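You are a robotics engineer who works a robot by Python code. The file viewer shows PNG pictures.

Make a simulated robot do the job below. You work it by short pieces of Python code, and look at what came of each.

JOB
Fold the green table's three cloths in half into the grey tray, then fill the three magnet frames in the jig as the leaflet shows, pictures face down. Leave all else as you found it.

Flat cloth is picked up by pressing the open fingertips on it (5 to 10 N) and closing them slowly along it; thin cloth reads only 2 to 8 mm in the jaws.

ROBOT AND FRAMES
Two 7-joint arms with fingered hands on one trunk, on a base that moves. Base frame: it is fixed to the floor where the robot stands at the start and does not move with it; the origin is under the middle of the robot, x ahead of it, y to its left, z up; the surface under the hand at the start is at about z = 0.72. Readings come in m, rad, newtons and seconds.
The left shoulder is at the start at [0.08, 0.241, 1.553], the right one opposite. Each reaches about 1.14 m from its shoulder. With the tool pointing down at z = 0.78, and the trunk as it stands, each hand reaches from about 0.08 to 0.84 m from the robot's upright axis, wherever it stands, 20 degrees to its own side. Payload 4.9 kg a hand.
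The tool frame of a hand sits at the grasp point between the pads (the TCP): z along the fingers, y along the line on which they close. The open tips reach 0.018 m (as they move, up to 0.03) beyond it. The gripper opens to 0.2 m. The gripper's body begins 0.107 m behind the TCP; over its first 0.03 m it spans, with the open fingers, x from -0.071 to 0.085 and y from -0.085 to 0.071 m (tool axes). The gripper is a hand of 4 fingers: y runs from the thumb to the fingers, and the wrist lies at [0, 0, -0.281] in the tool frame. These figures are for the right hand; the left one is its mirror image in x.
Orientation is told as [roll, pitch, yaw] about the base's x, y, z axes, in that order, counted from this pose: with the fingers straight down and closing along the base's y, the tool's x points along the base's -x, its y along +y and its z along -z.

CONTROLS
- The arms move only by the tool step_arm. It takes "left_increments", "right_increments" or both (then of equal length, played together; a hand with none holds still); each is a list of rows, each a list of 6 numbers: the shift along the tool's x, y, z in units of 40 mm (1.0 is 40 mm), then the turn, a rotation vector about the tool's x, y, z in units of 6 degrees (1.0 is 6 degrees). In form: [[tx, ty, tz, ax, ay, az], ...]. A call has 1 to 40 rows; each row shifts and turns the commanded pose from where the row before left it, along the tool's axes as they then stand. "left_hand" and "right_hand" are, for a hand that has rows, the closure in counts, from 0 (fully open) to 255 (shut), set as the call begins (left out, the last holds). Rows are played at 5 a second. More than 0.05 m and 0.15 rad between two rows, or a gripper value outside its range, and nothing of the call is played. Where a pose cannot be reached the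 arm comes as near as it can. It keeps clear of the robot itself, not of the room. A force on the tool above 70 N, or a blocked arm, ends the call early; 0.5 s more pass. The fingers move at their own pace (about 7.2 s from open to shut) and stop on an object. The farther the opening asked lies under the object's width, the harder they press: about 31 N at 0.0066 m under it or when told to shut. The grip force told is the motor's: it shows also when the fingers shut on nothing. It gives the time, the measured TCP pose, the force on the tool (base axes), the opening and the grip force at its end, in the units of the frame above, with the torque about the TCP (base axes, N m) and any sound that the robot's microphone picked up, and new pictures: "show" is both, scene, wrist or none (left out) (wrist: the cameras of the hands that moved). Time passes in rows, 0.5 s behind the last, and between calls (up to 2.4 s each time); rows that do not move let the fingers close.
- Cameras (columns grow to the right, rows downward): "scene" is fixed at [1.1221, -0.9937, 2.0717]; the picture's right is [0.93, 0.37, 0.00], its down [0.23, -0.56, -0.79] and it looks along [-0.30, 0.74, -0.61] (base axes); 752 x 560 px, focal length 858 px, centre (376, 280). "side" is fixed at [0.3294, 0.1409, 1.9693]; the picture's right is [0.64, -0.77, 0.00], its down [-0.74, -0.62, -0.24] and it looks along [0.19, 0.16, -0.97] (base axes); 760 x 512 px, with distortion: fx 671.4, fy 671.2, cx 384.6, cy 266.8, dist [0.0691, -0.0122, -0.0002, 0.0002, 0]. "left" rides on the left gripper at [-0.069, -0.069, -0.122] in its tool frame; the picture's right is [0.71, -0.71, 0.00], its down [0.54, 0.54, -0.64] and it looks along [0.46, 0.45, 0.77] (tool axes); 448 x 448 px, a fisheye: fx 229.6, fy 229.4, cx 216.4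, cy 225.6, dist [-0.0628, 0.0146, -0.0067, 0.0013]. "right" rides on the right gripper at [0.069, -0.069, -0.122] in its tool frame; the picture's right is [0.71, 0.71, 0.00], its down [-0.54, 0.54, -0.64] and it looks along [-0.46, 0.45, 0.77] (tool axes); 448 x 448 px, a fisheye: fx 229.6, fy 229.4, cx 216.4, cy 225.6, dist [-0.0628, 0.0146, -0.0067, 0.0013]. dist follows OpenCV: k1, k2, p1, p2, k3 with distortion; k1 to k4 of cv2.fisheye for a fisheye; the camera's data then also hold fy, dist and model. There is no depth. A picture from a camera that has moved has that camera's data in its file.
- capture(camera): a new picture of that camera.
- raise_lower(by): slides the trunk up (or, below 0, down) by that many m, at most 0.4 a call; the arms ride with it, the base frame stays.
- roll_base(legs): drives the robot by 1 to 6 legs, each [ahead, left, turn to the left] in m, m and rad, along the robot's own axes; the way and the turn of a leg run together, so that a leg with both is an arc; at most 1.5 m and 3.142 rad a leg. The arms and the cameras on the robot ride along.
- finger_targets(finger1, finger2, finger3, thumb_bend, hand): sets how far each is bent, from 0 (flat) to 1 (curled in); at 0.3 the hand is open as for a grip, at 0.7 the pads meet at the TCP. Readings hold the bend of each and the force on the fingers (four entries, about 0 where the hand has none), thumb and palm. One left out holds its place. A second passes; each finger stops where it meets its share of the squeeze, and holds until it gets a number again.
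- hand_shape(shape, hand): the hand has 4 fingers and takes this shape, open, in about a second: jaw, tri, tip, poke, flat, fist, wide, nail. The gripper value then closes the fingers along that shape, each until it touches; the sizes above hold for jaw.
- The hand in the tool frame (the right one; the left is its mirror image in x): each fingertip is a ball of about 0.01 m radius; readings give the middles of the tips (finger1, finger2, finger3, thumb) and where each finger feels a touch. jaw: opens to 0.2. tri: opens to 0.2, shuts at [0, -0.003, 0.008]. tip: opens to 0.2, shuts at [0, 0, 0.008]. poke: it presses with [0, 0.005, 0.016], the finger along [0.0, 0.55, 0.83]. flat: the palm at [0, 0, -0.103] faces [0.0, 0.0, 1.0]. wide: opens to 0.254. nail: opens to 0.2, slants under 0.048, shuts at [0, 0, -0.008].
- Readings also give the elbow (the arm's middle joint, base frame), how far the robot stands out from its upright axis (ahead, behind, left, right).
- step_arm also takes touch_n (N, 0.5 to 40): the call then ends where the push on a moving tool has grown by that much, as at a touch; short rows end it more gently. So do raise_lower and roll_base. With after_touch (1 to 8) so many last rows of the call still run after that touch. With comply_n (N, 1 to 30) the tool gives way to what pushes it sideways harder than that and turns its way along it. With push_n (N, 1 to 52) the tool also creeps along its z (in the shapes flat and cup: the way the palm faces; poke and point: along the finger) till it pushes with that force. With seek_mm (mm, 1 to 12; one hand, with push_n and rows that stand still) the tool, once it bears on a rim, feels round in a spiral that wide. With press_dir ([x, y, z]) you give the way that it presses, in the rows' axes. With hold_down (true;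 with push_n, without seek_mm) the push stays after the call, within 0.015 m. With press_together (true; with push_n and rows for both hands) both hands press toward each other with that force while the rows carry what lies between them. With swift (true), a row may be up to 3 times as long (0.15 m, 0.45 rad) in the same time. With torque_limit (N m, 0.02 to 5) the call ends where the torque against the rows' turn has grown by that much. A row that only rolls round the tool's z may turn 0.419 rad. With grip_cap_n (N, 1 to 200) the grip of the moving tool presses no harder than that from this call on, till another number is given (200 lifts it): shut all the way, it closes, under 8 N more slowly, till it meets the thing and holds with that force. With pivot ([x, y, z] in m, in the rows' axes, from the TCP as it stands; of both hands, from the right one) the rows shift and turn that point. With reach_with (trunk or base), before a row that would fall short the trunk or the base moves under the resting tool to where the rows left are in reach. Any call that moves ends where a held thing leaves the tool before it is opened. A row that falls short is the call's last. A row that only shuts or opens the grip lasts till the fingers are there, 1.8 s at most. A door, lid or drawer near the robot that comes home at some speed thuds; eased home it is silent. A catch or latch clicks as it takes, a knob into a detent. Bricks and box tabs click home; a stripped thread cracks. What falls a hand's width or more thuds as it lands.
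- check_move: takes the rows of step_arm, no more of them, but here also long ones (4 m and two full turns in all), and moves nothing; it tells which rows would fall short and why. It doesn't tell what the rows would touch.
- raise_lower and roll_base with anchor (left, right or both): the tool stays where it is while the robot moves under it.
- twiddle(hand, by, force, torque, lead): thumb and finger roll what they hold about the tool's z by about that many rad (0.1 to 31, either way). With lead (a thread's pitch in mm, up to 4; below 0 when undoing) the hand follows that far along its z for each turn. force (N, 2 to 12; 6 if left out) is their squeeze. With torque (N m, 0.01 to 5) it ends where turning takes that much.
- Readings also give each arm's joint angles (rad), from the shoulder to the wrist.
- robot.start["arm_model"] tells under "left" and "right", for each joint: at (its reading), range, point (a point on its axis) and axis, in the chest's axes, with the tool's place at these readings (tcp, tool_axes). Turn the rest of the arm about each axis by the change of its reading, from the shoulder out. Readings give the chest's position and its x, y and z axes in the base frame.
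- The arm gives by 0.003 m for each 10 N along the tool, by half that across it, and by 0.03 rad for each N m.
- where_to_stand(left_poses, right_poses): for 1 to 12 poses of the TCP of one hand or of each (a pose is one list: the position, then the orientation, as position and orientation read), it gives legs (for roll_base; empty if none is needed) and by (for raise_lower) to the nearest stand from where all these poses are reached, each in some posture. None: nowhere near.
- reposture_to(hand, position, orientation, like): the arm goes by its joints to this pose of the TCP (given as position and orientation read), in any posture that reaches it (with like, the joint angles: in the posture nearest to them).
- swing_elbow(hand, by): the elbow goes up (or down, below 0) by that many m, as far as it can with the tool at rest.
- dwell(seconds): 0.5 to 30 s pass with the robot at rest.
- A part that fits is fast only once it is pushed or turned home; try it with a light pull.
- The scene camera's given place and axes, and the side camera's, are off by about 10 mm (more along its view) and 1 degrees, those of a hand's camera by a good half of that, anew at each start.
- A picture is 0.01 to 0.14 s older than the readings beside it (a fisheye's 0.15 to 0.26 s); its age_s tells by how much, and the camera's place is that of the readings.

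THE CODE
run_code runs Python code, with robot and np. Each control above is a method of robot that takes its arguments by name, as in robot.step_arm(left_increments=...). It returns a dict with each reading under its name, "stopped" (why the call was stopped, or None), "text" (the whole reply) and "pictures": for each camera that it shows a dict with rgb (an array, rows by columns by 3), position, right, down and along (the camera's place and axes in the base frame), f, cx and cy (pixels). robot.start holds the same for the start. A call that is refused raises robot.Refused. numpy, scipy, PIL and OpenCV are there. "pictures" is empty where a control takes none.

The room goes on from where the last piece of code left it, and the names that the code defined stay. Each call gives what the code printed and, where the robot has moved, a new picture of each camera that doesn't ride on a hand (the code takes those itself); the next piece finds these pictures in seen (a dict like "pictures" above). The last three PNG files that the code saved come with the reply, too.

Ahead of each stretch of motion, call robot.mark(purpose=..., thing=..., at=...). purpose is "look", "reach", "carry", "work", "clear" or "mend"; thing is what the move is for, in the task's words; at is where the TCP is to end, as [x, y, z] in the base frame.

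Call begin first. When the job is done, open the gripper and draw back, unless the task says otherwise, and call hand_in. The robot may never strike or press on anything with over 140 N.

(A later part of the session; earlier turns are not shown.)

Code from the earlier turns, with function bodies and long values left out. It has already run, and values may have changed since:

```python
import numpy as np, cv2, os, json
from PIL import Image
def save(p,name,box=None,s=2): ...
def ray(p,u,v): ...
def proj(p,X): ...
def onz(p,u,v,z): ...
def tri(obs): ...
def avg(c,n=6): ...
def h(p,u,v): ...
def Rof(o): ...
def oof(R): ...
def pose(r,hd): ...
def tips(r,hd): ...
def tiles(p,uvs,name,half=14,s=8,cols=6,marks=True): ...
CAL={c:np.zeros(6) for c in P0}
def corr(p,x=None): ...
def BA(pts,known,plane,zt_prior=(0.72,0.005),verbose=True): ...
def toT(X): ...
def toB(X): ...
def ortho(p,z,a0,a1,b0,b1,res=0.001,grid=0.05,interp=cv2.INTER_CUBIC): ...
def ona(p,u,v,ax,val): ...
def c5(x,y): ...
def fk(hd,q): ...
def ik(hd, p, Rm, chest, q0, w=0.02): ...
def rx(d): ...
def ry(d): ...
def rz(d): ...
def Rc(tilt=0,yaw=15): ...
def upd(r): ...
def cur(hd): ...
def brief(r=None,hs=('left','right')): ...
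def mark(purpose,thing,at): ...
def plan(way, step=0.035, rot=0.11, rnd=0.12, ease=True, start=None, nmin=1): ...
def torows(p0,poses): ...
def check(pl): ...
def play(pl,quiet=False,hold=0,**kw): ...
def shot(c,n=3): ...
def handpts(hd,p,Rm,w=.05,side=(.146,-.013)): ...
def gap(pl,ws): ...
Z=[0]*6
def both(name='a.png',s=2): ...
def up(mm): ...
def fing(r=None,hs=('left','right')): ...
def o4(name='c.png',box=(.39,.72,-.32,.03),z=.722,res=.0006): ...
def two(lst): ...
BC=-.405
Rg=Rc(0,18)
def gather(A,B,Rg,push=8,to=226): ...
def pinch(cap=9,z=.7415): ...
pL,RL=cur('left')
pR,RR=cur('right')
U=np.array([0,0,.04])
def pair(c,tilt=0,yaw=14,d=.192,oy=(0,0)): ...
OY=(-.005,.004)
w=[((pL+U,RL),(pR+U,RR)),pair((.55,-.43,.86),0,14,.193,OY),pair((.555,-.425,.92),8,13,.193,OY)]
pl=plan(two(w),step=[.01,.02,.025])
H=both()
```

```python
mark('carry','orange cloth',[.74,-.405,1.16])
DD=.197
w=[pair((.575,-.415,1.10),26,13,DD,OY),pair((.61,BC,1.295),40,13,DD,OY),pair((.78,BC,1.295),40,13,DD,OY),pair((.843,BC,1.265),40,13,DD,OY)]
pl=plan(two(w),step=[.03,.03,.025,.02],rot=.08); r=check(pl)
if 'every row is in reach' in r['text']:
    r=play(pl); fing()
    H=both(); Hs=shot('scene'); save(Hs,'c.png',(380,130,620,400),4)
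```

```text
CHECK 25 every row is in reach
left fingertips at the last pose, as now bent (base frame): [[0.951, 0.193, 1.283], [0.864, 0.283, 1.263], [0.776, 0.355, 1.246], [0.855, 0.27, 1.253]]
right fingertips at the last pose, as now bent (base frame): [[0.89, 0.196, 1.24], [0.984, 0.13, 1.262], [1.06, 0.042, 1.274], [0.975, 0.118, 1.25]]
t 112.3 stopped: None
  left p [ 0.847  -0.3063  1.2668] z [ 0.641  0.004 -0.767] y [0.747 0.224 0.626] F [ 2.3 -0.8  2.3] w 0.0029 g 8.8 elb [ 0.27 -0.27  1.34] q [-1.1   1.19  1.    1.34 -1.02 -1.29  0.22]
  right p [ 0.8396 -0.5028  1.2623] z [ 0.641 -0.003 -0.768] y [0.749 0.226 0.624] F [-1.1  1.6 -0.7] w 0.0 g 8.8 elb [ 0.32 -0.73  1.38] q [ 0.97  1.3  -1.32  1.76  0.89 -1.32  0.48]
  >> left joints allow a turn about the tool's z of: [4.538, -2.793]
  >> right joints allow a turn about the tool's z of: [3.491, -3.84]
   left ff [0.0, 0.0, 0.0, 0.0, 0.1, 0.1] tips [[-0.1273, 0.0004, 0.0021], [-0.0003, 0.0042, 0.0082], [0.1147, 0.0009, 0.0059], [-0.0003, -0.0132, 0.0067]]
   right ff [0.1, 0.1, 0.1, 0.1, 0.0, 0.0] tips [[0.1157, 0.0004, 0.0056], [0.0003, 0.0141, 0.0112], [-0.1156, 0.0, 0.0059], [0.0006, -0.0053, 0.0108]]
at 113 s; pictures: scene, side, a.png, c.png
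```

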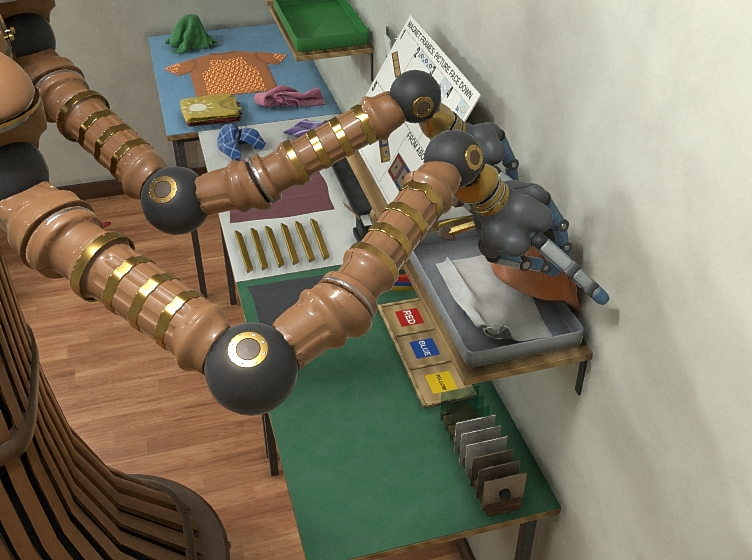

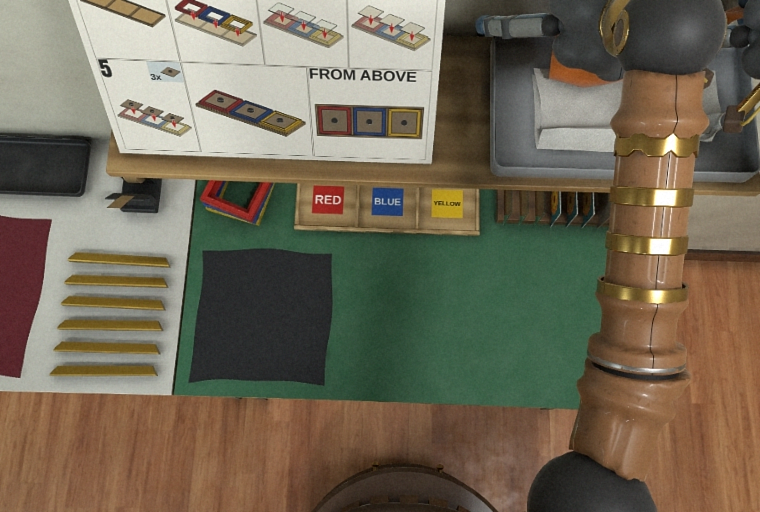

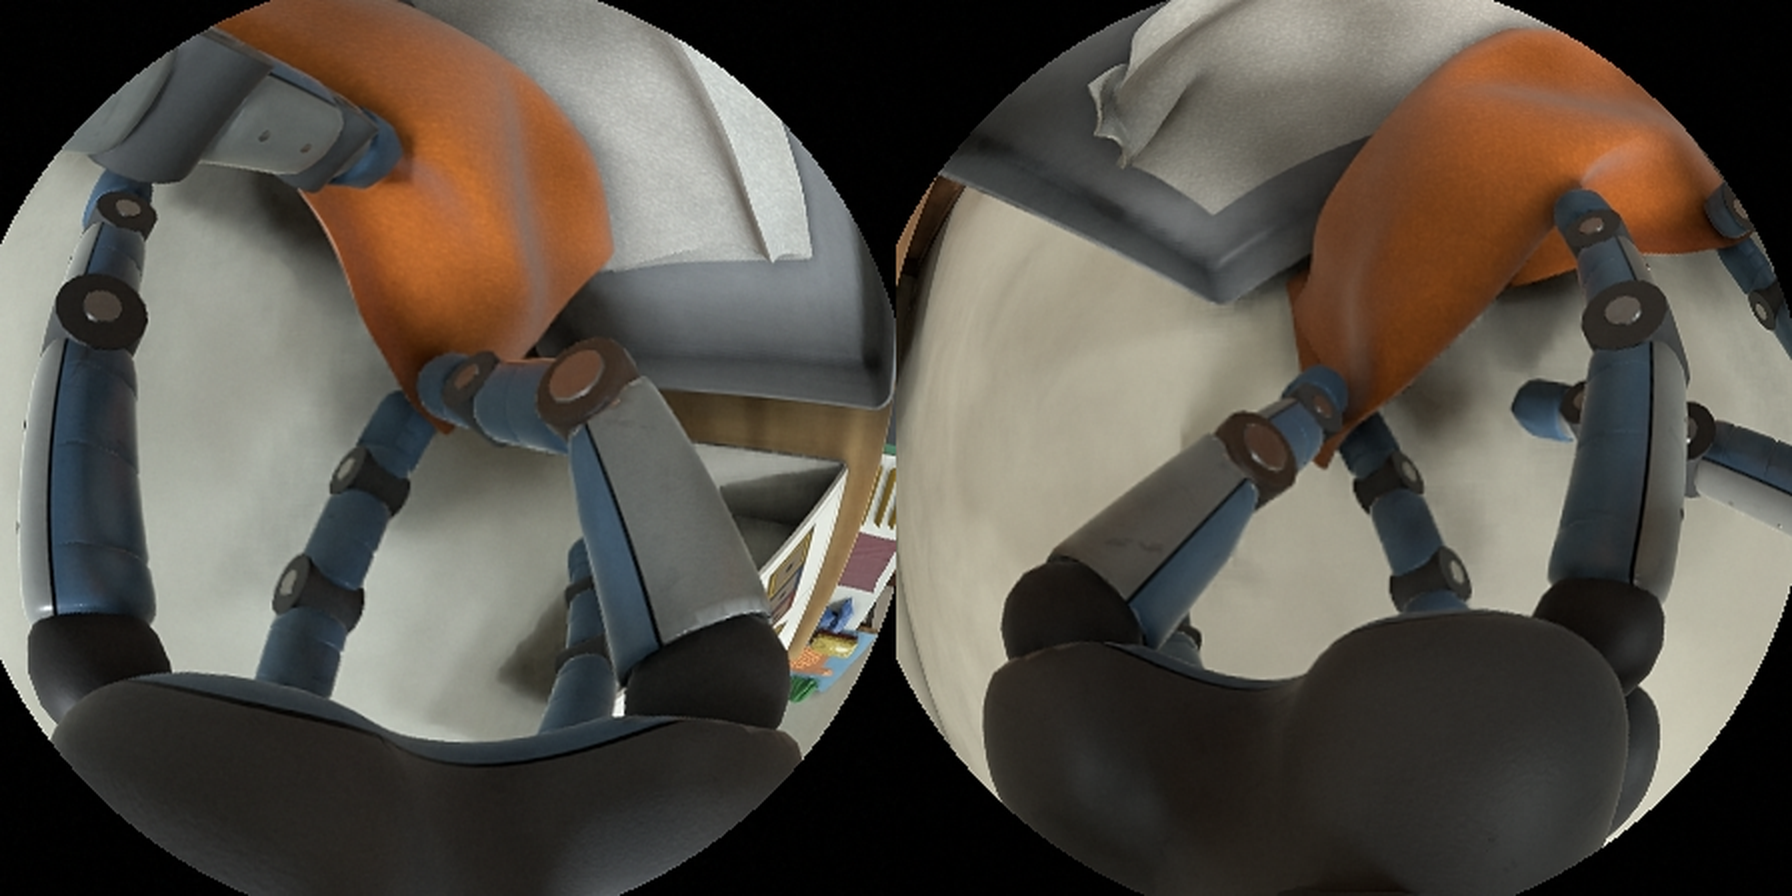

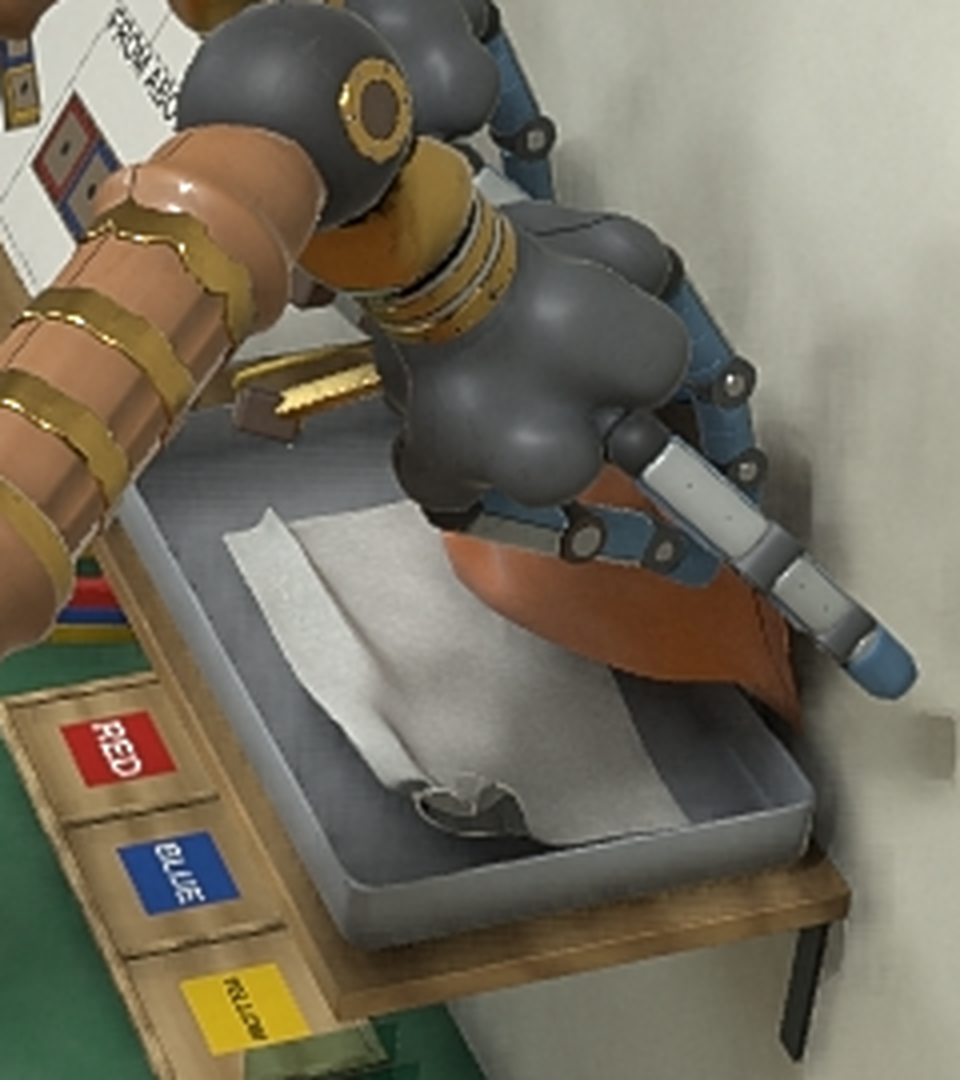

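```python
Hd=shot('side')
def curve3d(pa,A,pb,B):
    # match polyline A (camera pa) against polyline B (camera pb) by least ray distance
    B=np.array(B,float); t=np.linspace(0,len(B)-1,200); Bi=np.stack([np.interp(t,np.arange(len(B)),B[:,k]) for k in(0,1)],1)
    for u,v in A:
        best=min((tri([(pa,u,v),(pb,*q)]) for q in Bi),key=lambda x:x[1][0]); print((u,v),toT(best[0]),best[1])
sc=[(380+x/4-.5,130+y/4-.5) for x,y in[(445,535),(455,575),(490,608),(560,648),(640,678),(740,683),(800,735)]]
rc=[((x-896)/2,y/2) for x,y in[(1310,262),(1318,212),(1372,135),(1430,80),(1480,42),(1520,28),(1580,42),(1650,110)]]
lc=[(x/2,y/2) for x,y in[(612,262),(608,200),(588,145),(530,78),(470,32),(410,2)]]
curve3d(corr(Hs),sc,corr(H['right']),rc); print()
curve3d(corr(H['left']),lc,corr(H['right']),rc); print()
print(toT(tri([(corr(H['left']),306,131),(corr(Hd),550,78)])[0]))
save(Hd,'a.png',(480,0,760,180),5)
```

```text
(490.75, 263.25) [ 0.7578 -0.4482  1.2388] [0.0, 0.0]
(493.25, 273.25) [ 0.7987 -0.3772  1.1596] [0.0016, 0.0016]
(502.0, 281.5) [ 0.8281 -0.3551  1.1186] [0.0016, 0.0016]
(519.5, 291.5) [ 0.8479 -0.3868  1.1138] [0.0, 0.0]
(539.5, 299.0) [ 0.8522 -0.454   1.1477] [0.0, 0.0]
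(564.5, 300.25) [ 0.8754 -0.4951  1.1709] [0.0008, 0.0008]
(579.5, 313.25) [1.4014 0.2711 0.4078] [0.0, 0.0]

(306.0, 131.0) [ 0.847  -0.2785  1.1127] [0.0062, 0.0062]
(304.0, 100.0) [ 0.8035 -0.3313  1.1703] [0.0017, 0.0017]
(294.0, 72.5) [ 0.8113 -0.3486  1.1421] [0.0, 0.0]
(265.0, 39.0) [ 0.8166 -0.3857  1.147 ] [0.0, 0.0]
(235.0, 16.0) [ 0.8241 -0.4157  1.1532] [0.0001, 0.0001]
(205.0, 1.0) [ 0.8352 -0.4427  1.1566] [0.0, 0.0]

[ 0.8179 -0.2953  1.1517]
at 113 s; pictures: a.png
```

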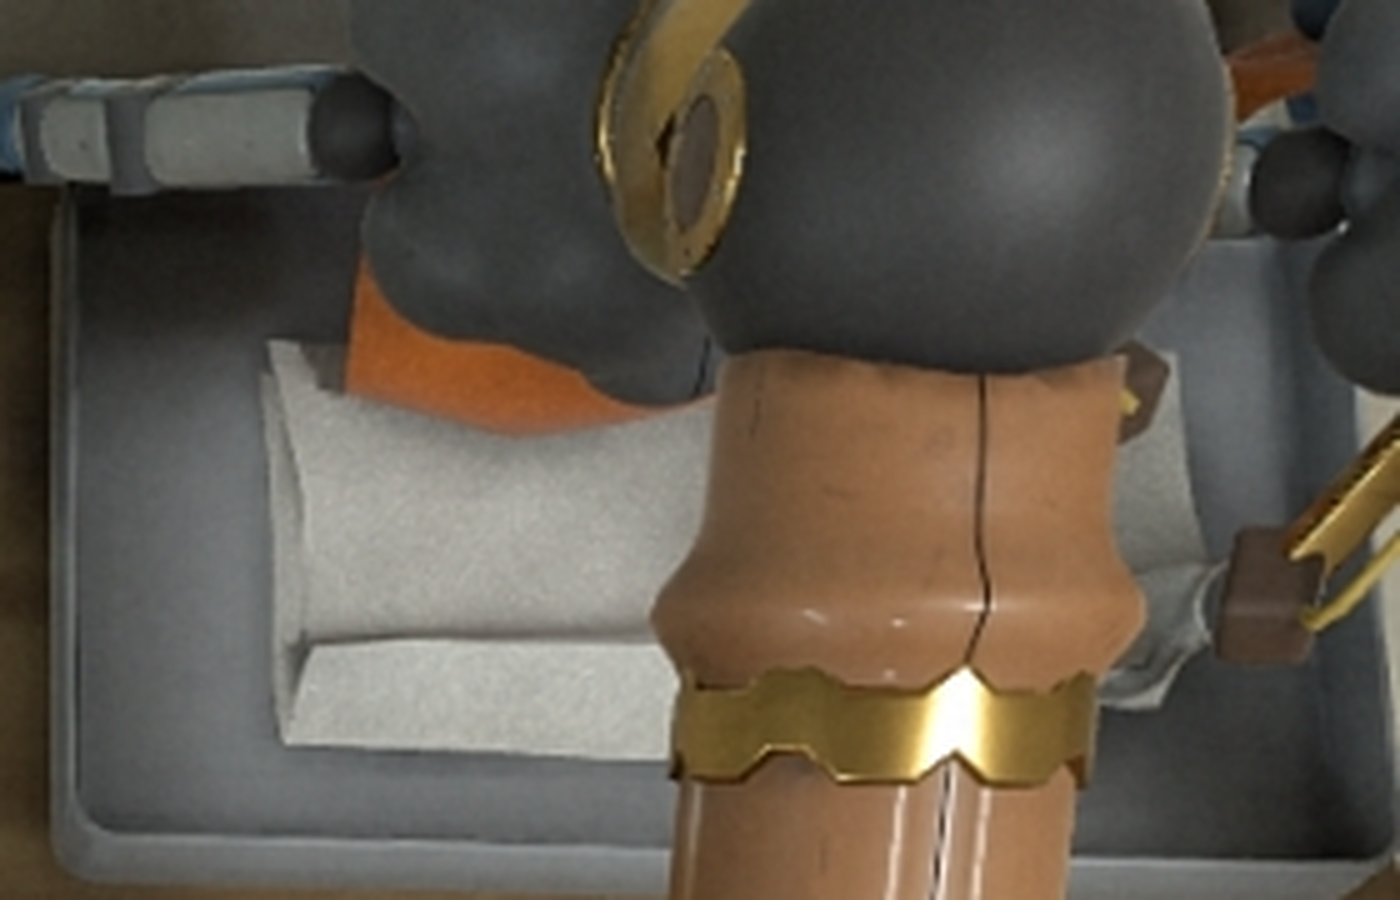

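```python
w=[pair((.85,BC,1.262),55,13,DD,OY),pair((.85,BC,1.238),55,13,DD,OY),pair((.82,BC,1.228),48,13,DD,OY),pair((.785,BC,1.205),35,13,DD,OY),pair((.757,BC,1.18),18,13,DD,OY),pair((.736,BC,1.162),5,13,DD,OY)]
pl=plan(two(w),step=.012,rot=.07,rnd=.08); r=check(pl)
if 'every row is in reach' in r['text']:
    r=play(pl); fing()
    H=both(); Hs=shot('scene'); save(Hs,'c.png',(380,130,620,400),4)
```

```text
CHECK 21 every row is in reach
left fingertips at the last pose, as now bent (base frame): [[0.871, 0.131, 1.163], [0.776, 0.216, 1.154], [0.684, 0.285, 1.155], [0.764, 0.202, 1.155]]
right fingertips at the last pose, as now bent (base frame): [[0.799, 0.123, 1.153], [0.898, 0.061, 1.151], [0.979, -0.024, 1.157], [0.886, 0.046, 1.15]]
t 117.9 stopped: None
  left p [ 0.7411 -0.3045  1.1623] z [ 0.086  0.    -0.996] y [0.971 0.222 0.084] F [ 1.7 -0.6  1.2] w 0.0029 g 8.8 elb [ 0.3  -0.26  1.36] q [-1.03  1.26  1.14  1.15 -1.1  -1.72  0.24]
  right p [ 0.7334 -0.5046  1.1609] z [ 0.086  0.003 -0.996] y [0.97  0.23  0.084] F [-0.8 -0.2  2. ] w 0.0 g 9.4 elb [ 0.35 -0.71  1.38] q [ 0.9   1.32 -1.39  1.58  1.26 -1.68  0.39]
  >> left joints allow a turn about the tool's z of: [3.665, -2.793]
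  >> right joints allow a turn about the tool's z of: [2.793, -3.316]
   left ff [0.0, 0.1, 0.1, 0.0, 0.0, 0.0] tips [[-0.1273, 0.0004, 0.0021], [-0.0001, 0.004, 0.0092], [0.1147, 0.0009, 0.0059], [0.0001, -0.0149, 0.0072]]
   right ff [0.1, 0.0, 0.1, 0.0, 0.0, 0.0] tips [[0.1157, 0.0004, 0.0056], [0.0003, 0.0141, 0.0112], [-0.1156, 0.0, 0.0059], [0.0006, -0.0053, 0.0108]]
at 118 s; pictures: scene, side, a.png, c.png
```

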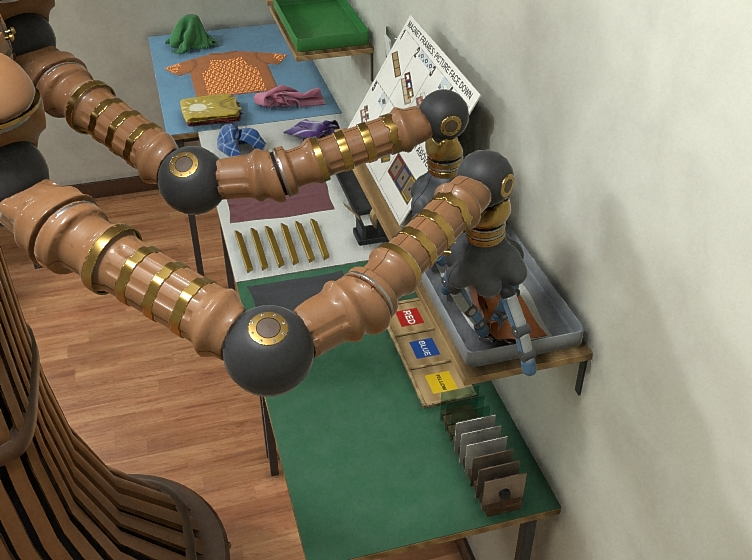

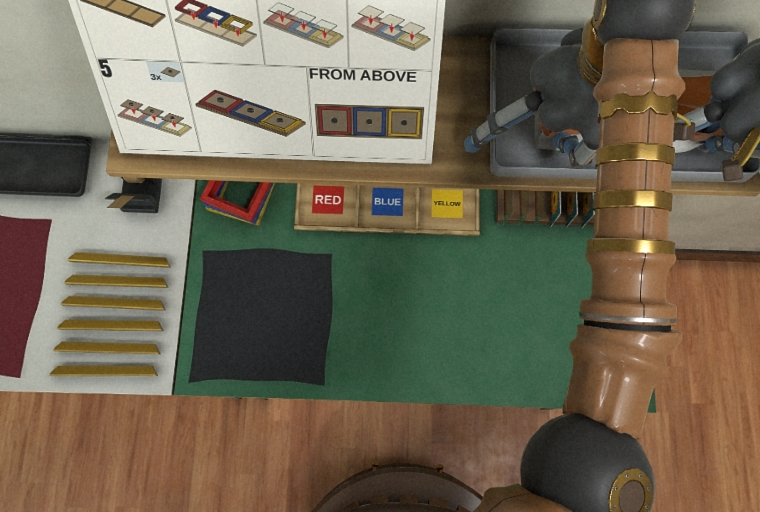

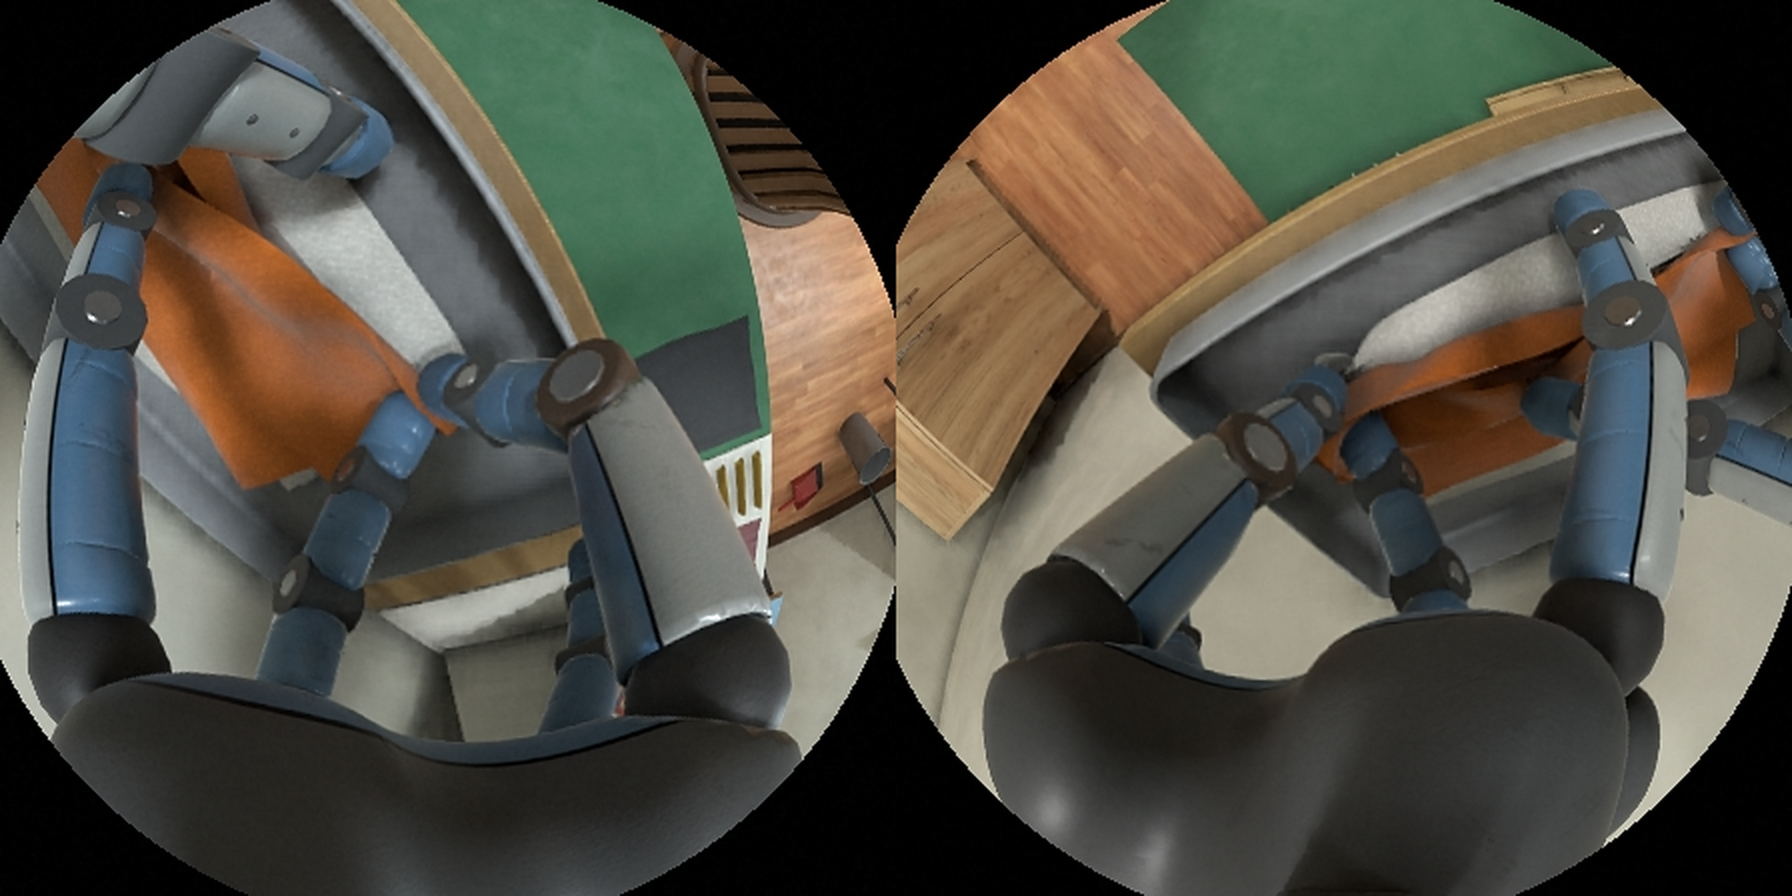

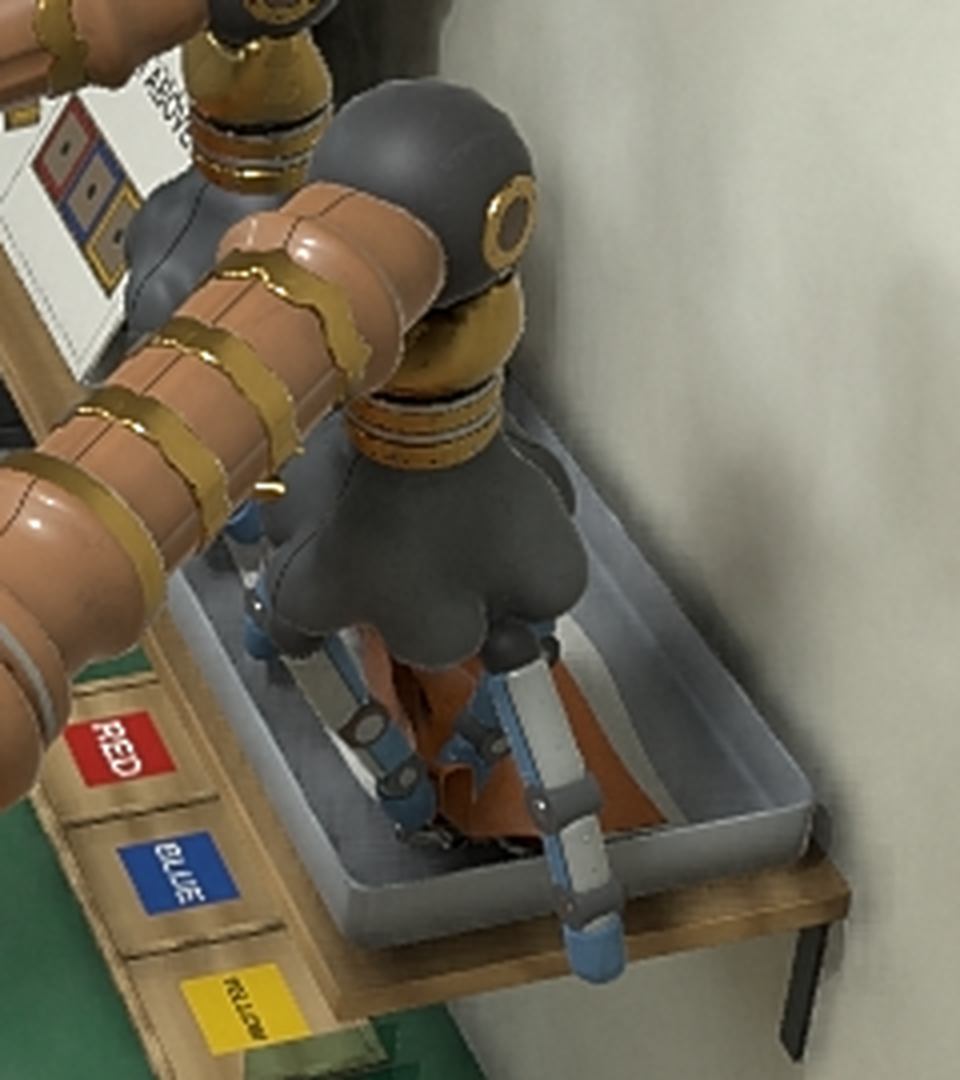

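```python
mark('clear','orange cloth',[.56,-.3,1.2])
r=upd(robot.step_arm(left_increments=[Z],right_increments=[Z],left_hand=212,right_hand=212)); brief()
w=[pair((.732,BC,1.20),8,13,DD,OY),pair((.69,BC,1.225),12,14,.195),pair((.57,BC+.01,1.22),15,14,.195),pair((.53,-.30,1.14),20,14,.195)]
pl=plan(two(w),step=[.012,.025,.035,.035],rot=.06); r=check(pl)
r=play(pl); fing()
def trayview():
    H={c:shot(c,5) for c in('side','scene')}
    ims=[ortho(H[c],1.132,.66,.91,-.58,-.2,.0005) for c in ('side','scene')]
    Image.fromarray(np.hstack(ims)).save('c.png'); save(H['scene'],'b.png',(400,210,600,380),6); return H
H=trayview()
```

```text
t 119.2 stopped: None
  left p [ 0.7411 -0.3047  1.1624] z [ 0.086  0.002 -0.996] y [0.972 0.22  0.084] F [ 1.5 -0.7  1.2] w 0.0338 g 0.1 elb [ 0.3  -0.26  1.36] q [-1.03  1.26  1.14  1.15 -1.1  -1.72  0.24]
  right p [ 0.7331 -0.5046  1.1608] z [ 0.086  0.001 -0.996] y [0.97  0.23  0.084] F [-0.7 -0.4  2.2] w 0.0346 g 0.0 elb [ 0.35 -0.71  1.38] q [ 0.9   1.32 -1.39  1.58  1.26 -1.68  0.39]
  >> left joints allow a turn about the tool's z of: [3.665, -2.793]
  >> right joints allow a turn about the tool's z of: [2.793, -3.316]
CHECK 15 every row is in reach
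left fingertips at the last pose, as now bent (base frame): [[0.652, 0.071, 1.164], [0.561, 0.185, 1.141], [0.427, 0.252, 1.14], [0.53, 0.145, 1.124]]
right fingertips at the last pose, as now bent (base frame): [[0.546, 0.1, 1.14], [0.68, 0.033, 1.141], [0.771, -0.083, 1.163], [0.649, -0.008, 1.123]]
t 122.7 stopped: None
  left p [ 0.5292 -0.2032  1.1396] z [ 0.339 -0.005 -0.941] y [0.913 0.244 0.328] F [ 2.  -2.3  1. ] w 0.034 g 0.0 elb [ 0.06 -0.28  1.23] q [-1.64  0.95  1.35  2.15 -1.   -1.72 -0.03]
  right p [ 0.5302 -0.397   1.1392] z [ 0.342 -0.003 -0.94 ] y [0.913 0.237 0.331] F [-0.5  1.   1.2] w 0.0346 g 0.1 elb [ 0.25 -0.75  1.3 ] q [ 1.16  1.16 -1.6   2.4   0.93 -1.71  0.88]
  >> left joints allow a turn about the tool's z of: [3.142, -2.094]
  >> right joints allow a turn about the tool's z of: [2.443, -4.363]
   left ff [0.0, 0.0, 0.0, 0.0, 0.1, 0.1] tips [[-0.1433, 0.0003, -0.0113], [-0.0002, 0.0271, 0.0081], [0.1461, 0.0004, -0.0132], [-0.0006, -0.0273, 0.0086]]
   right ff [0.0, 0.1, 0.0, 0.0, 0.1, 0.0] tips [[0.1459, -0.0003, -0.0129], [0.0007, 0.0272, 0.0077], [-0.1459, 0.0001, -0.0134], [0.0, -0.0269, 0.0081]]
at 123 s; pictures: scene, side, c.png, b.png
```

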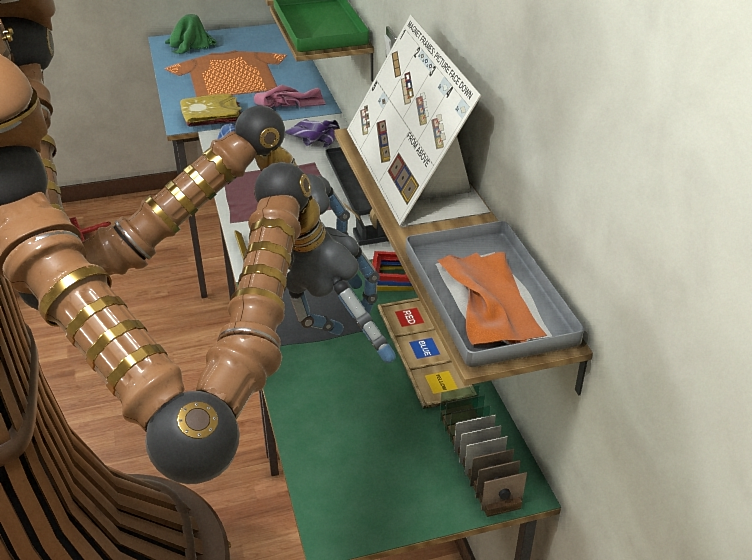

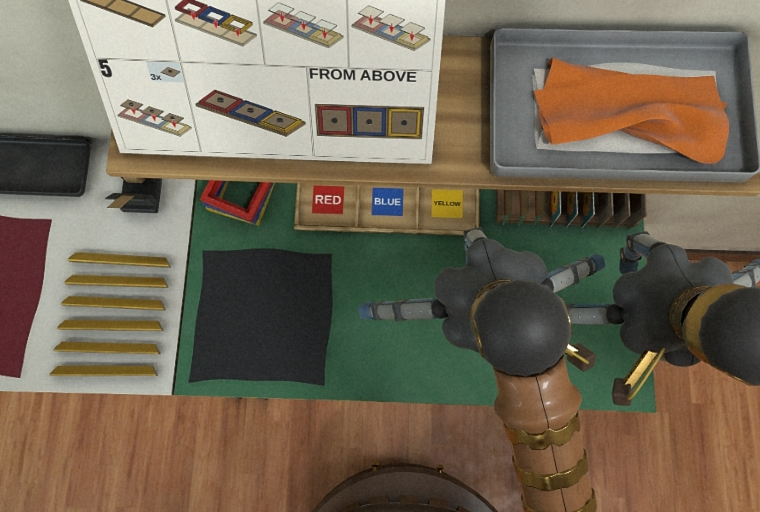

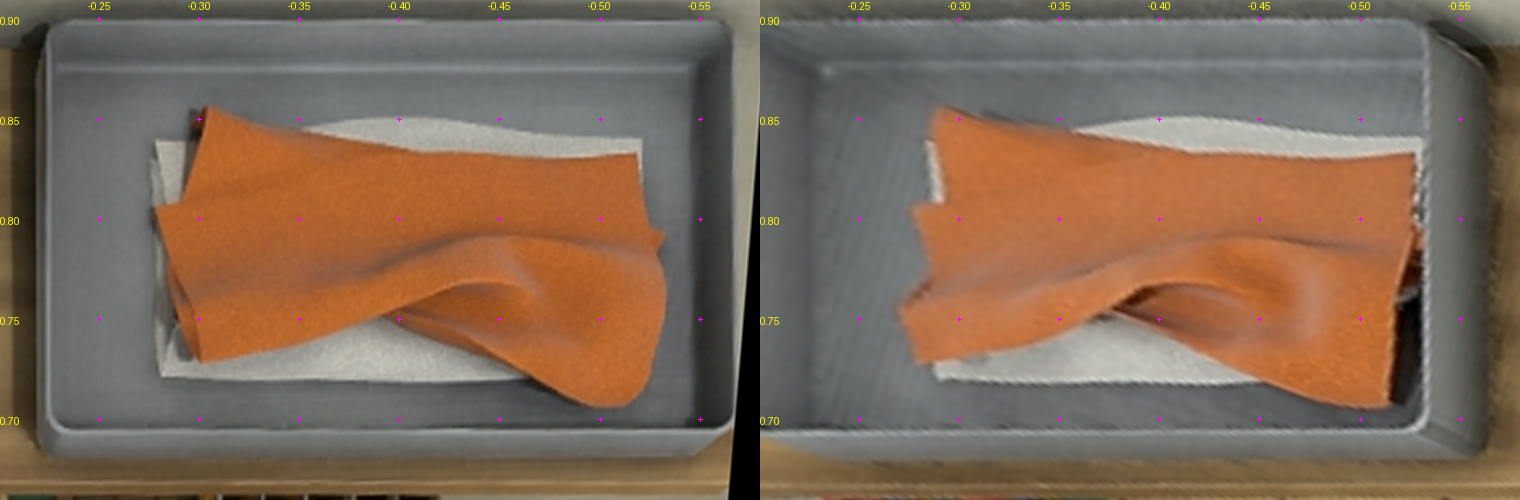

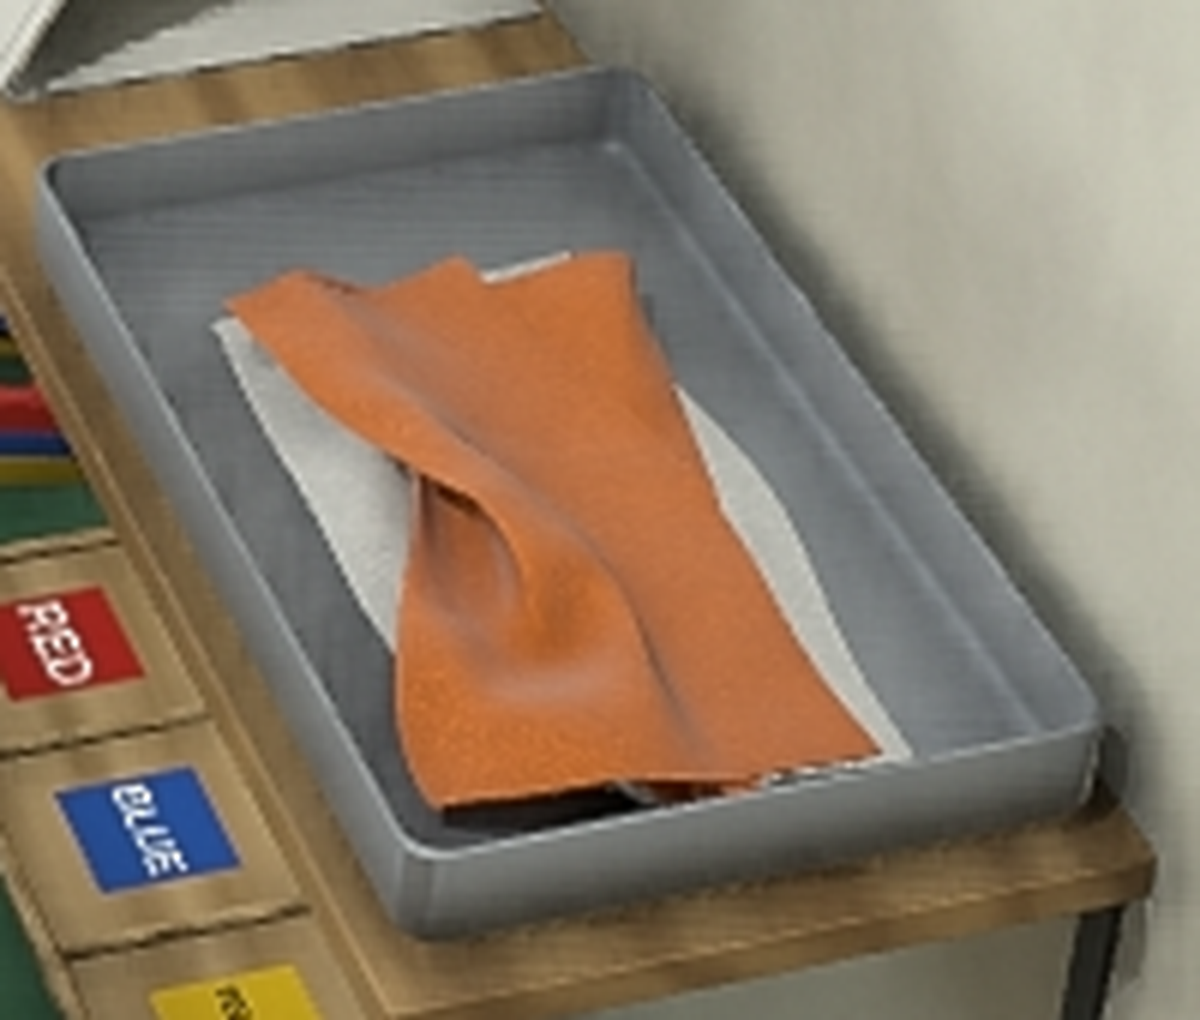

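```python
mark('mend','orange cloth',[.75,-.40,1.155])
w=[pair((.57,-.385,1.22),15,15,.192),pair((.70,-.40,1.225),6,16,.19)]
pl=plan(two(w),step=.035); r=check(pl); play(pl,left_hand=180,right_hand=180)
V1={c:shot(c,5) for c in('left','right')}
pl=plan(two([pair((.75,-.40,1.195),0,16,.19)]),step=.02); r=check(pl); play(pl)
V2={c:shot(c,5) for c in CAL}
save(np.hstack([V1['left']['rgb'],V1['right']['rgb']]),'a.png',s=2)
save(np.hstack([V2['left']['rgb'],V2['right']['rgb']]),'b.png',s=2)
ims=[ortho(p,1.14,.68,.89,-.56,-.25,.0004) for p in (V1['left'],V1['right'],V2['left'],V2['right'])]
Image.fromarray(np.vstack([np.hstack(ims[:2]),np.hstack(ims[2:])])).save('c.png')
```

```text
CHECK 9 every row is in reach
left fingertips at the last pose, as now bent (base frame): [[0.856, 0.102, 1.241], [0.757, 0.21, 1.221], [0.622, 0.273, 1.235], [0.726, 0.166, 1.215]]
right fingertips at the last pose, as now bent (base frame): [[0.737, 0.123, 1.235], [0.873, 0.059, 1.221], [0.973, -0.05, 1.243], [0.841, 0.016, 1.215]]
t 124.9 stopped: None
  left p [ 0.7001 -0.3051  1.2258] z [ 0.109  0.007 -0.994] y [0.956 0.275 0.107] F [ 0.9 -0.7  1. ] w 0.0587 g 0.0 elb [ 0.26 -0.3   1.41] q [-1.16  1.36  1.22  1.33 -1.27 -1.74  0.19]
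  right p [ 0.7002 -0.4948  1.2259] z [ 0.105  0.008 -0.994] y [0.955 0.277 0.103] F [-0.8  0.3  1.3] w 0.0589 g 0.1 elb [ 0.34 -0.73  1.41] q [ 0.95  1.38 -1.33  1.72  1.35 -1.74  0.42]
  >> left joints allow a turn about the tool's z of: [3.316, -2.793]
  >> right joints allow a turn about the tool's z of: [2.618, -3.316]
CHECK 5 every row is in reach
left fingertips at the last pose, as now bent (base frame): [[0.897, 0.133, 1.207], [0.803, 0.25, 1.187], [0.662, 0.304, 1.208], [0.757, 0.187, 1.187]]
right fingertips at the last pose, as now bent (base frame): [[0.778, 0.154, 1.207], [0.919, 0.099, 1.187], [1.014, -0.019, 1.209], [0.873, 0.036, 1.187]]
t 126.4 stopped: None
  left p [ 0.7506 -0.3059  1.1952] z [-0.004 -0.004 -1.   ] y [ 0.961  0.277 -0.005] F [-0.2  0.1  1.4] w 0.0587 g 0.1 elb [ 0.34 -0.25  1.42] q [-0.96  1.41  1.25  0.99 -1.25 -1.74  0.31]
  right p [ 0.7497 -0.4953  1.1948] z [ 0.001 -0.005 -1.   ] y [0.962 0.272 0.   ] F [-1.   0.3  1.9] w 0.0589 g 0.1 elb [ 0.38 -0.68  1.42] q [ 0.81  1.4  -1.37  1.44  1.36 -1.75  0.32]
  >> left joints allow a turn about the tool's z of: [3.491, -2.618]
  >> right joints allow a turn about the tool's z of: [2.793, -3.316]
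at 126 s; pictures: scene, side, a.png, b.png, c.png
```

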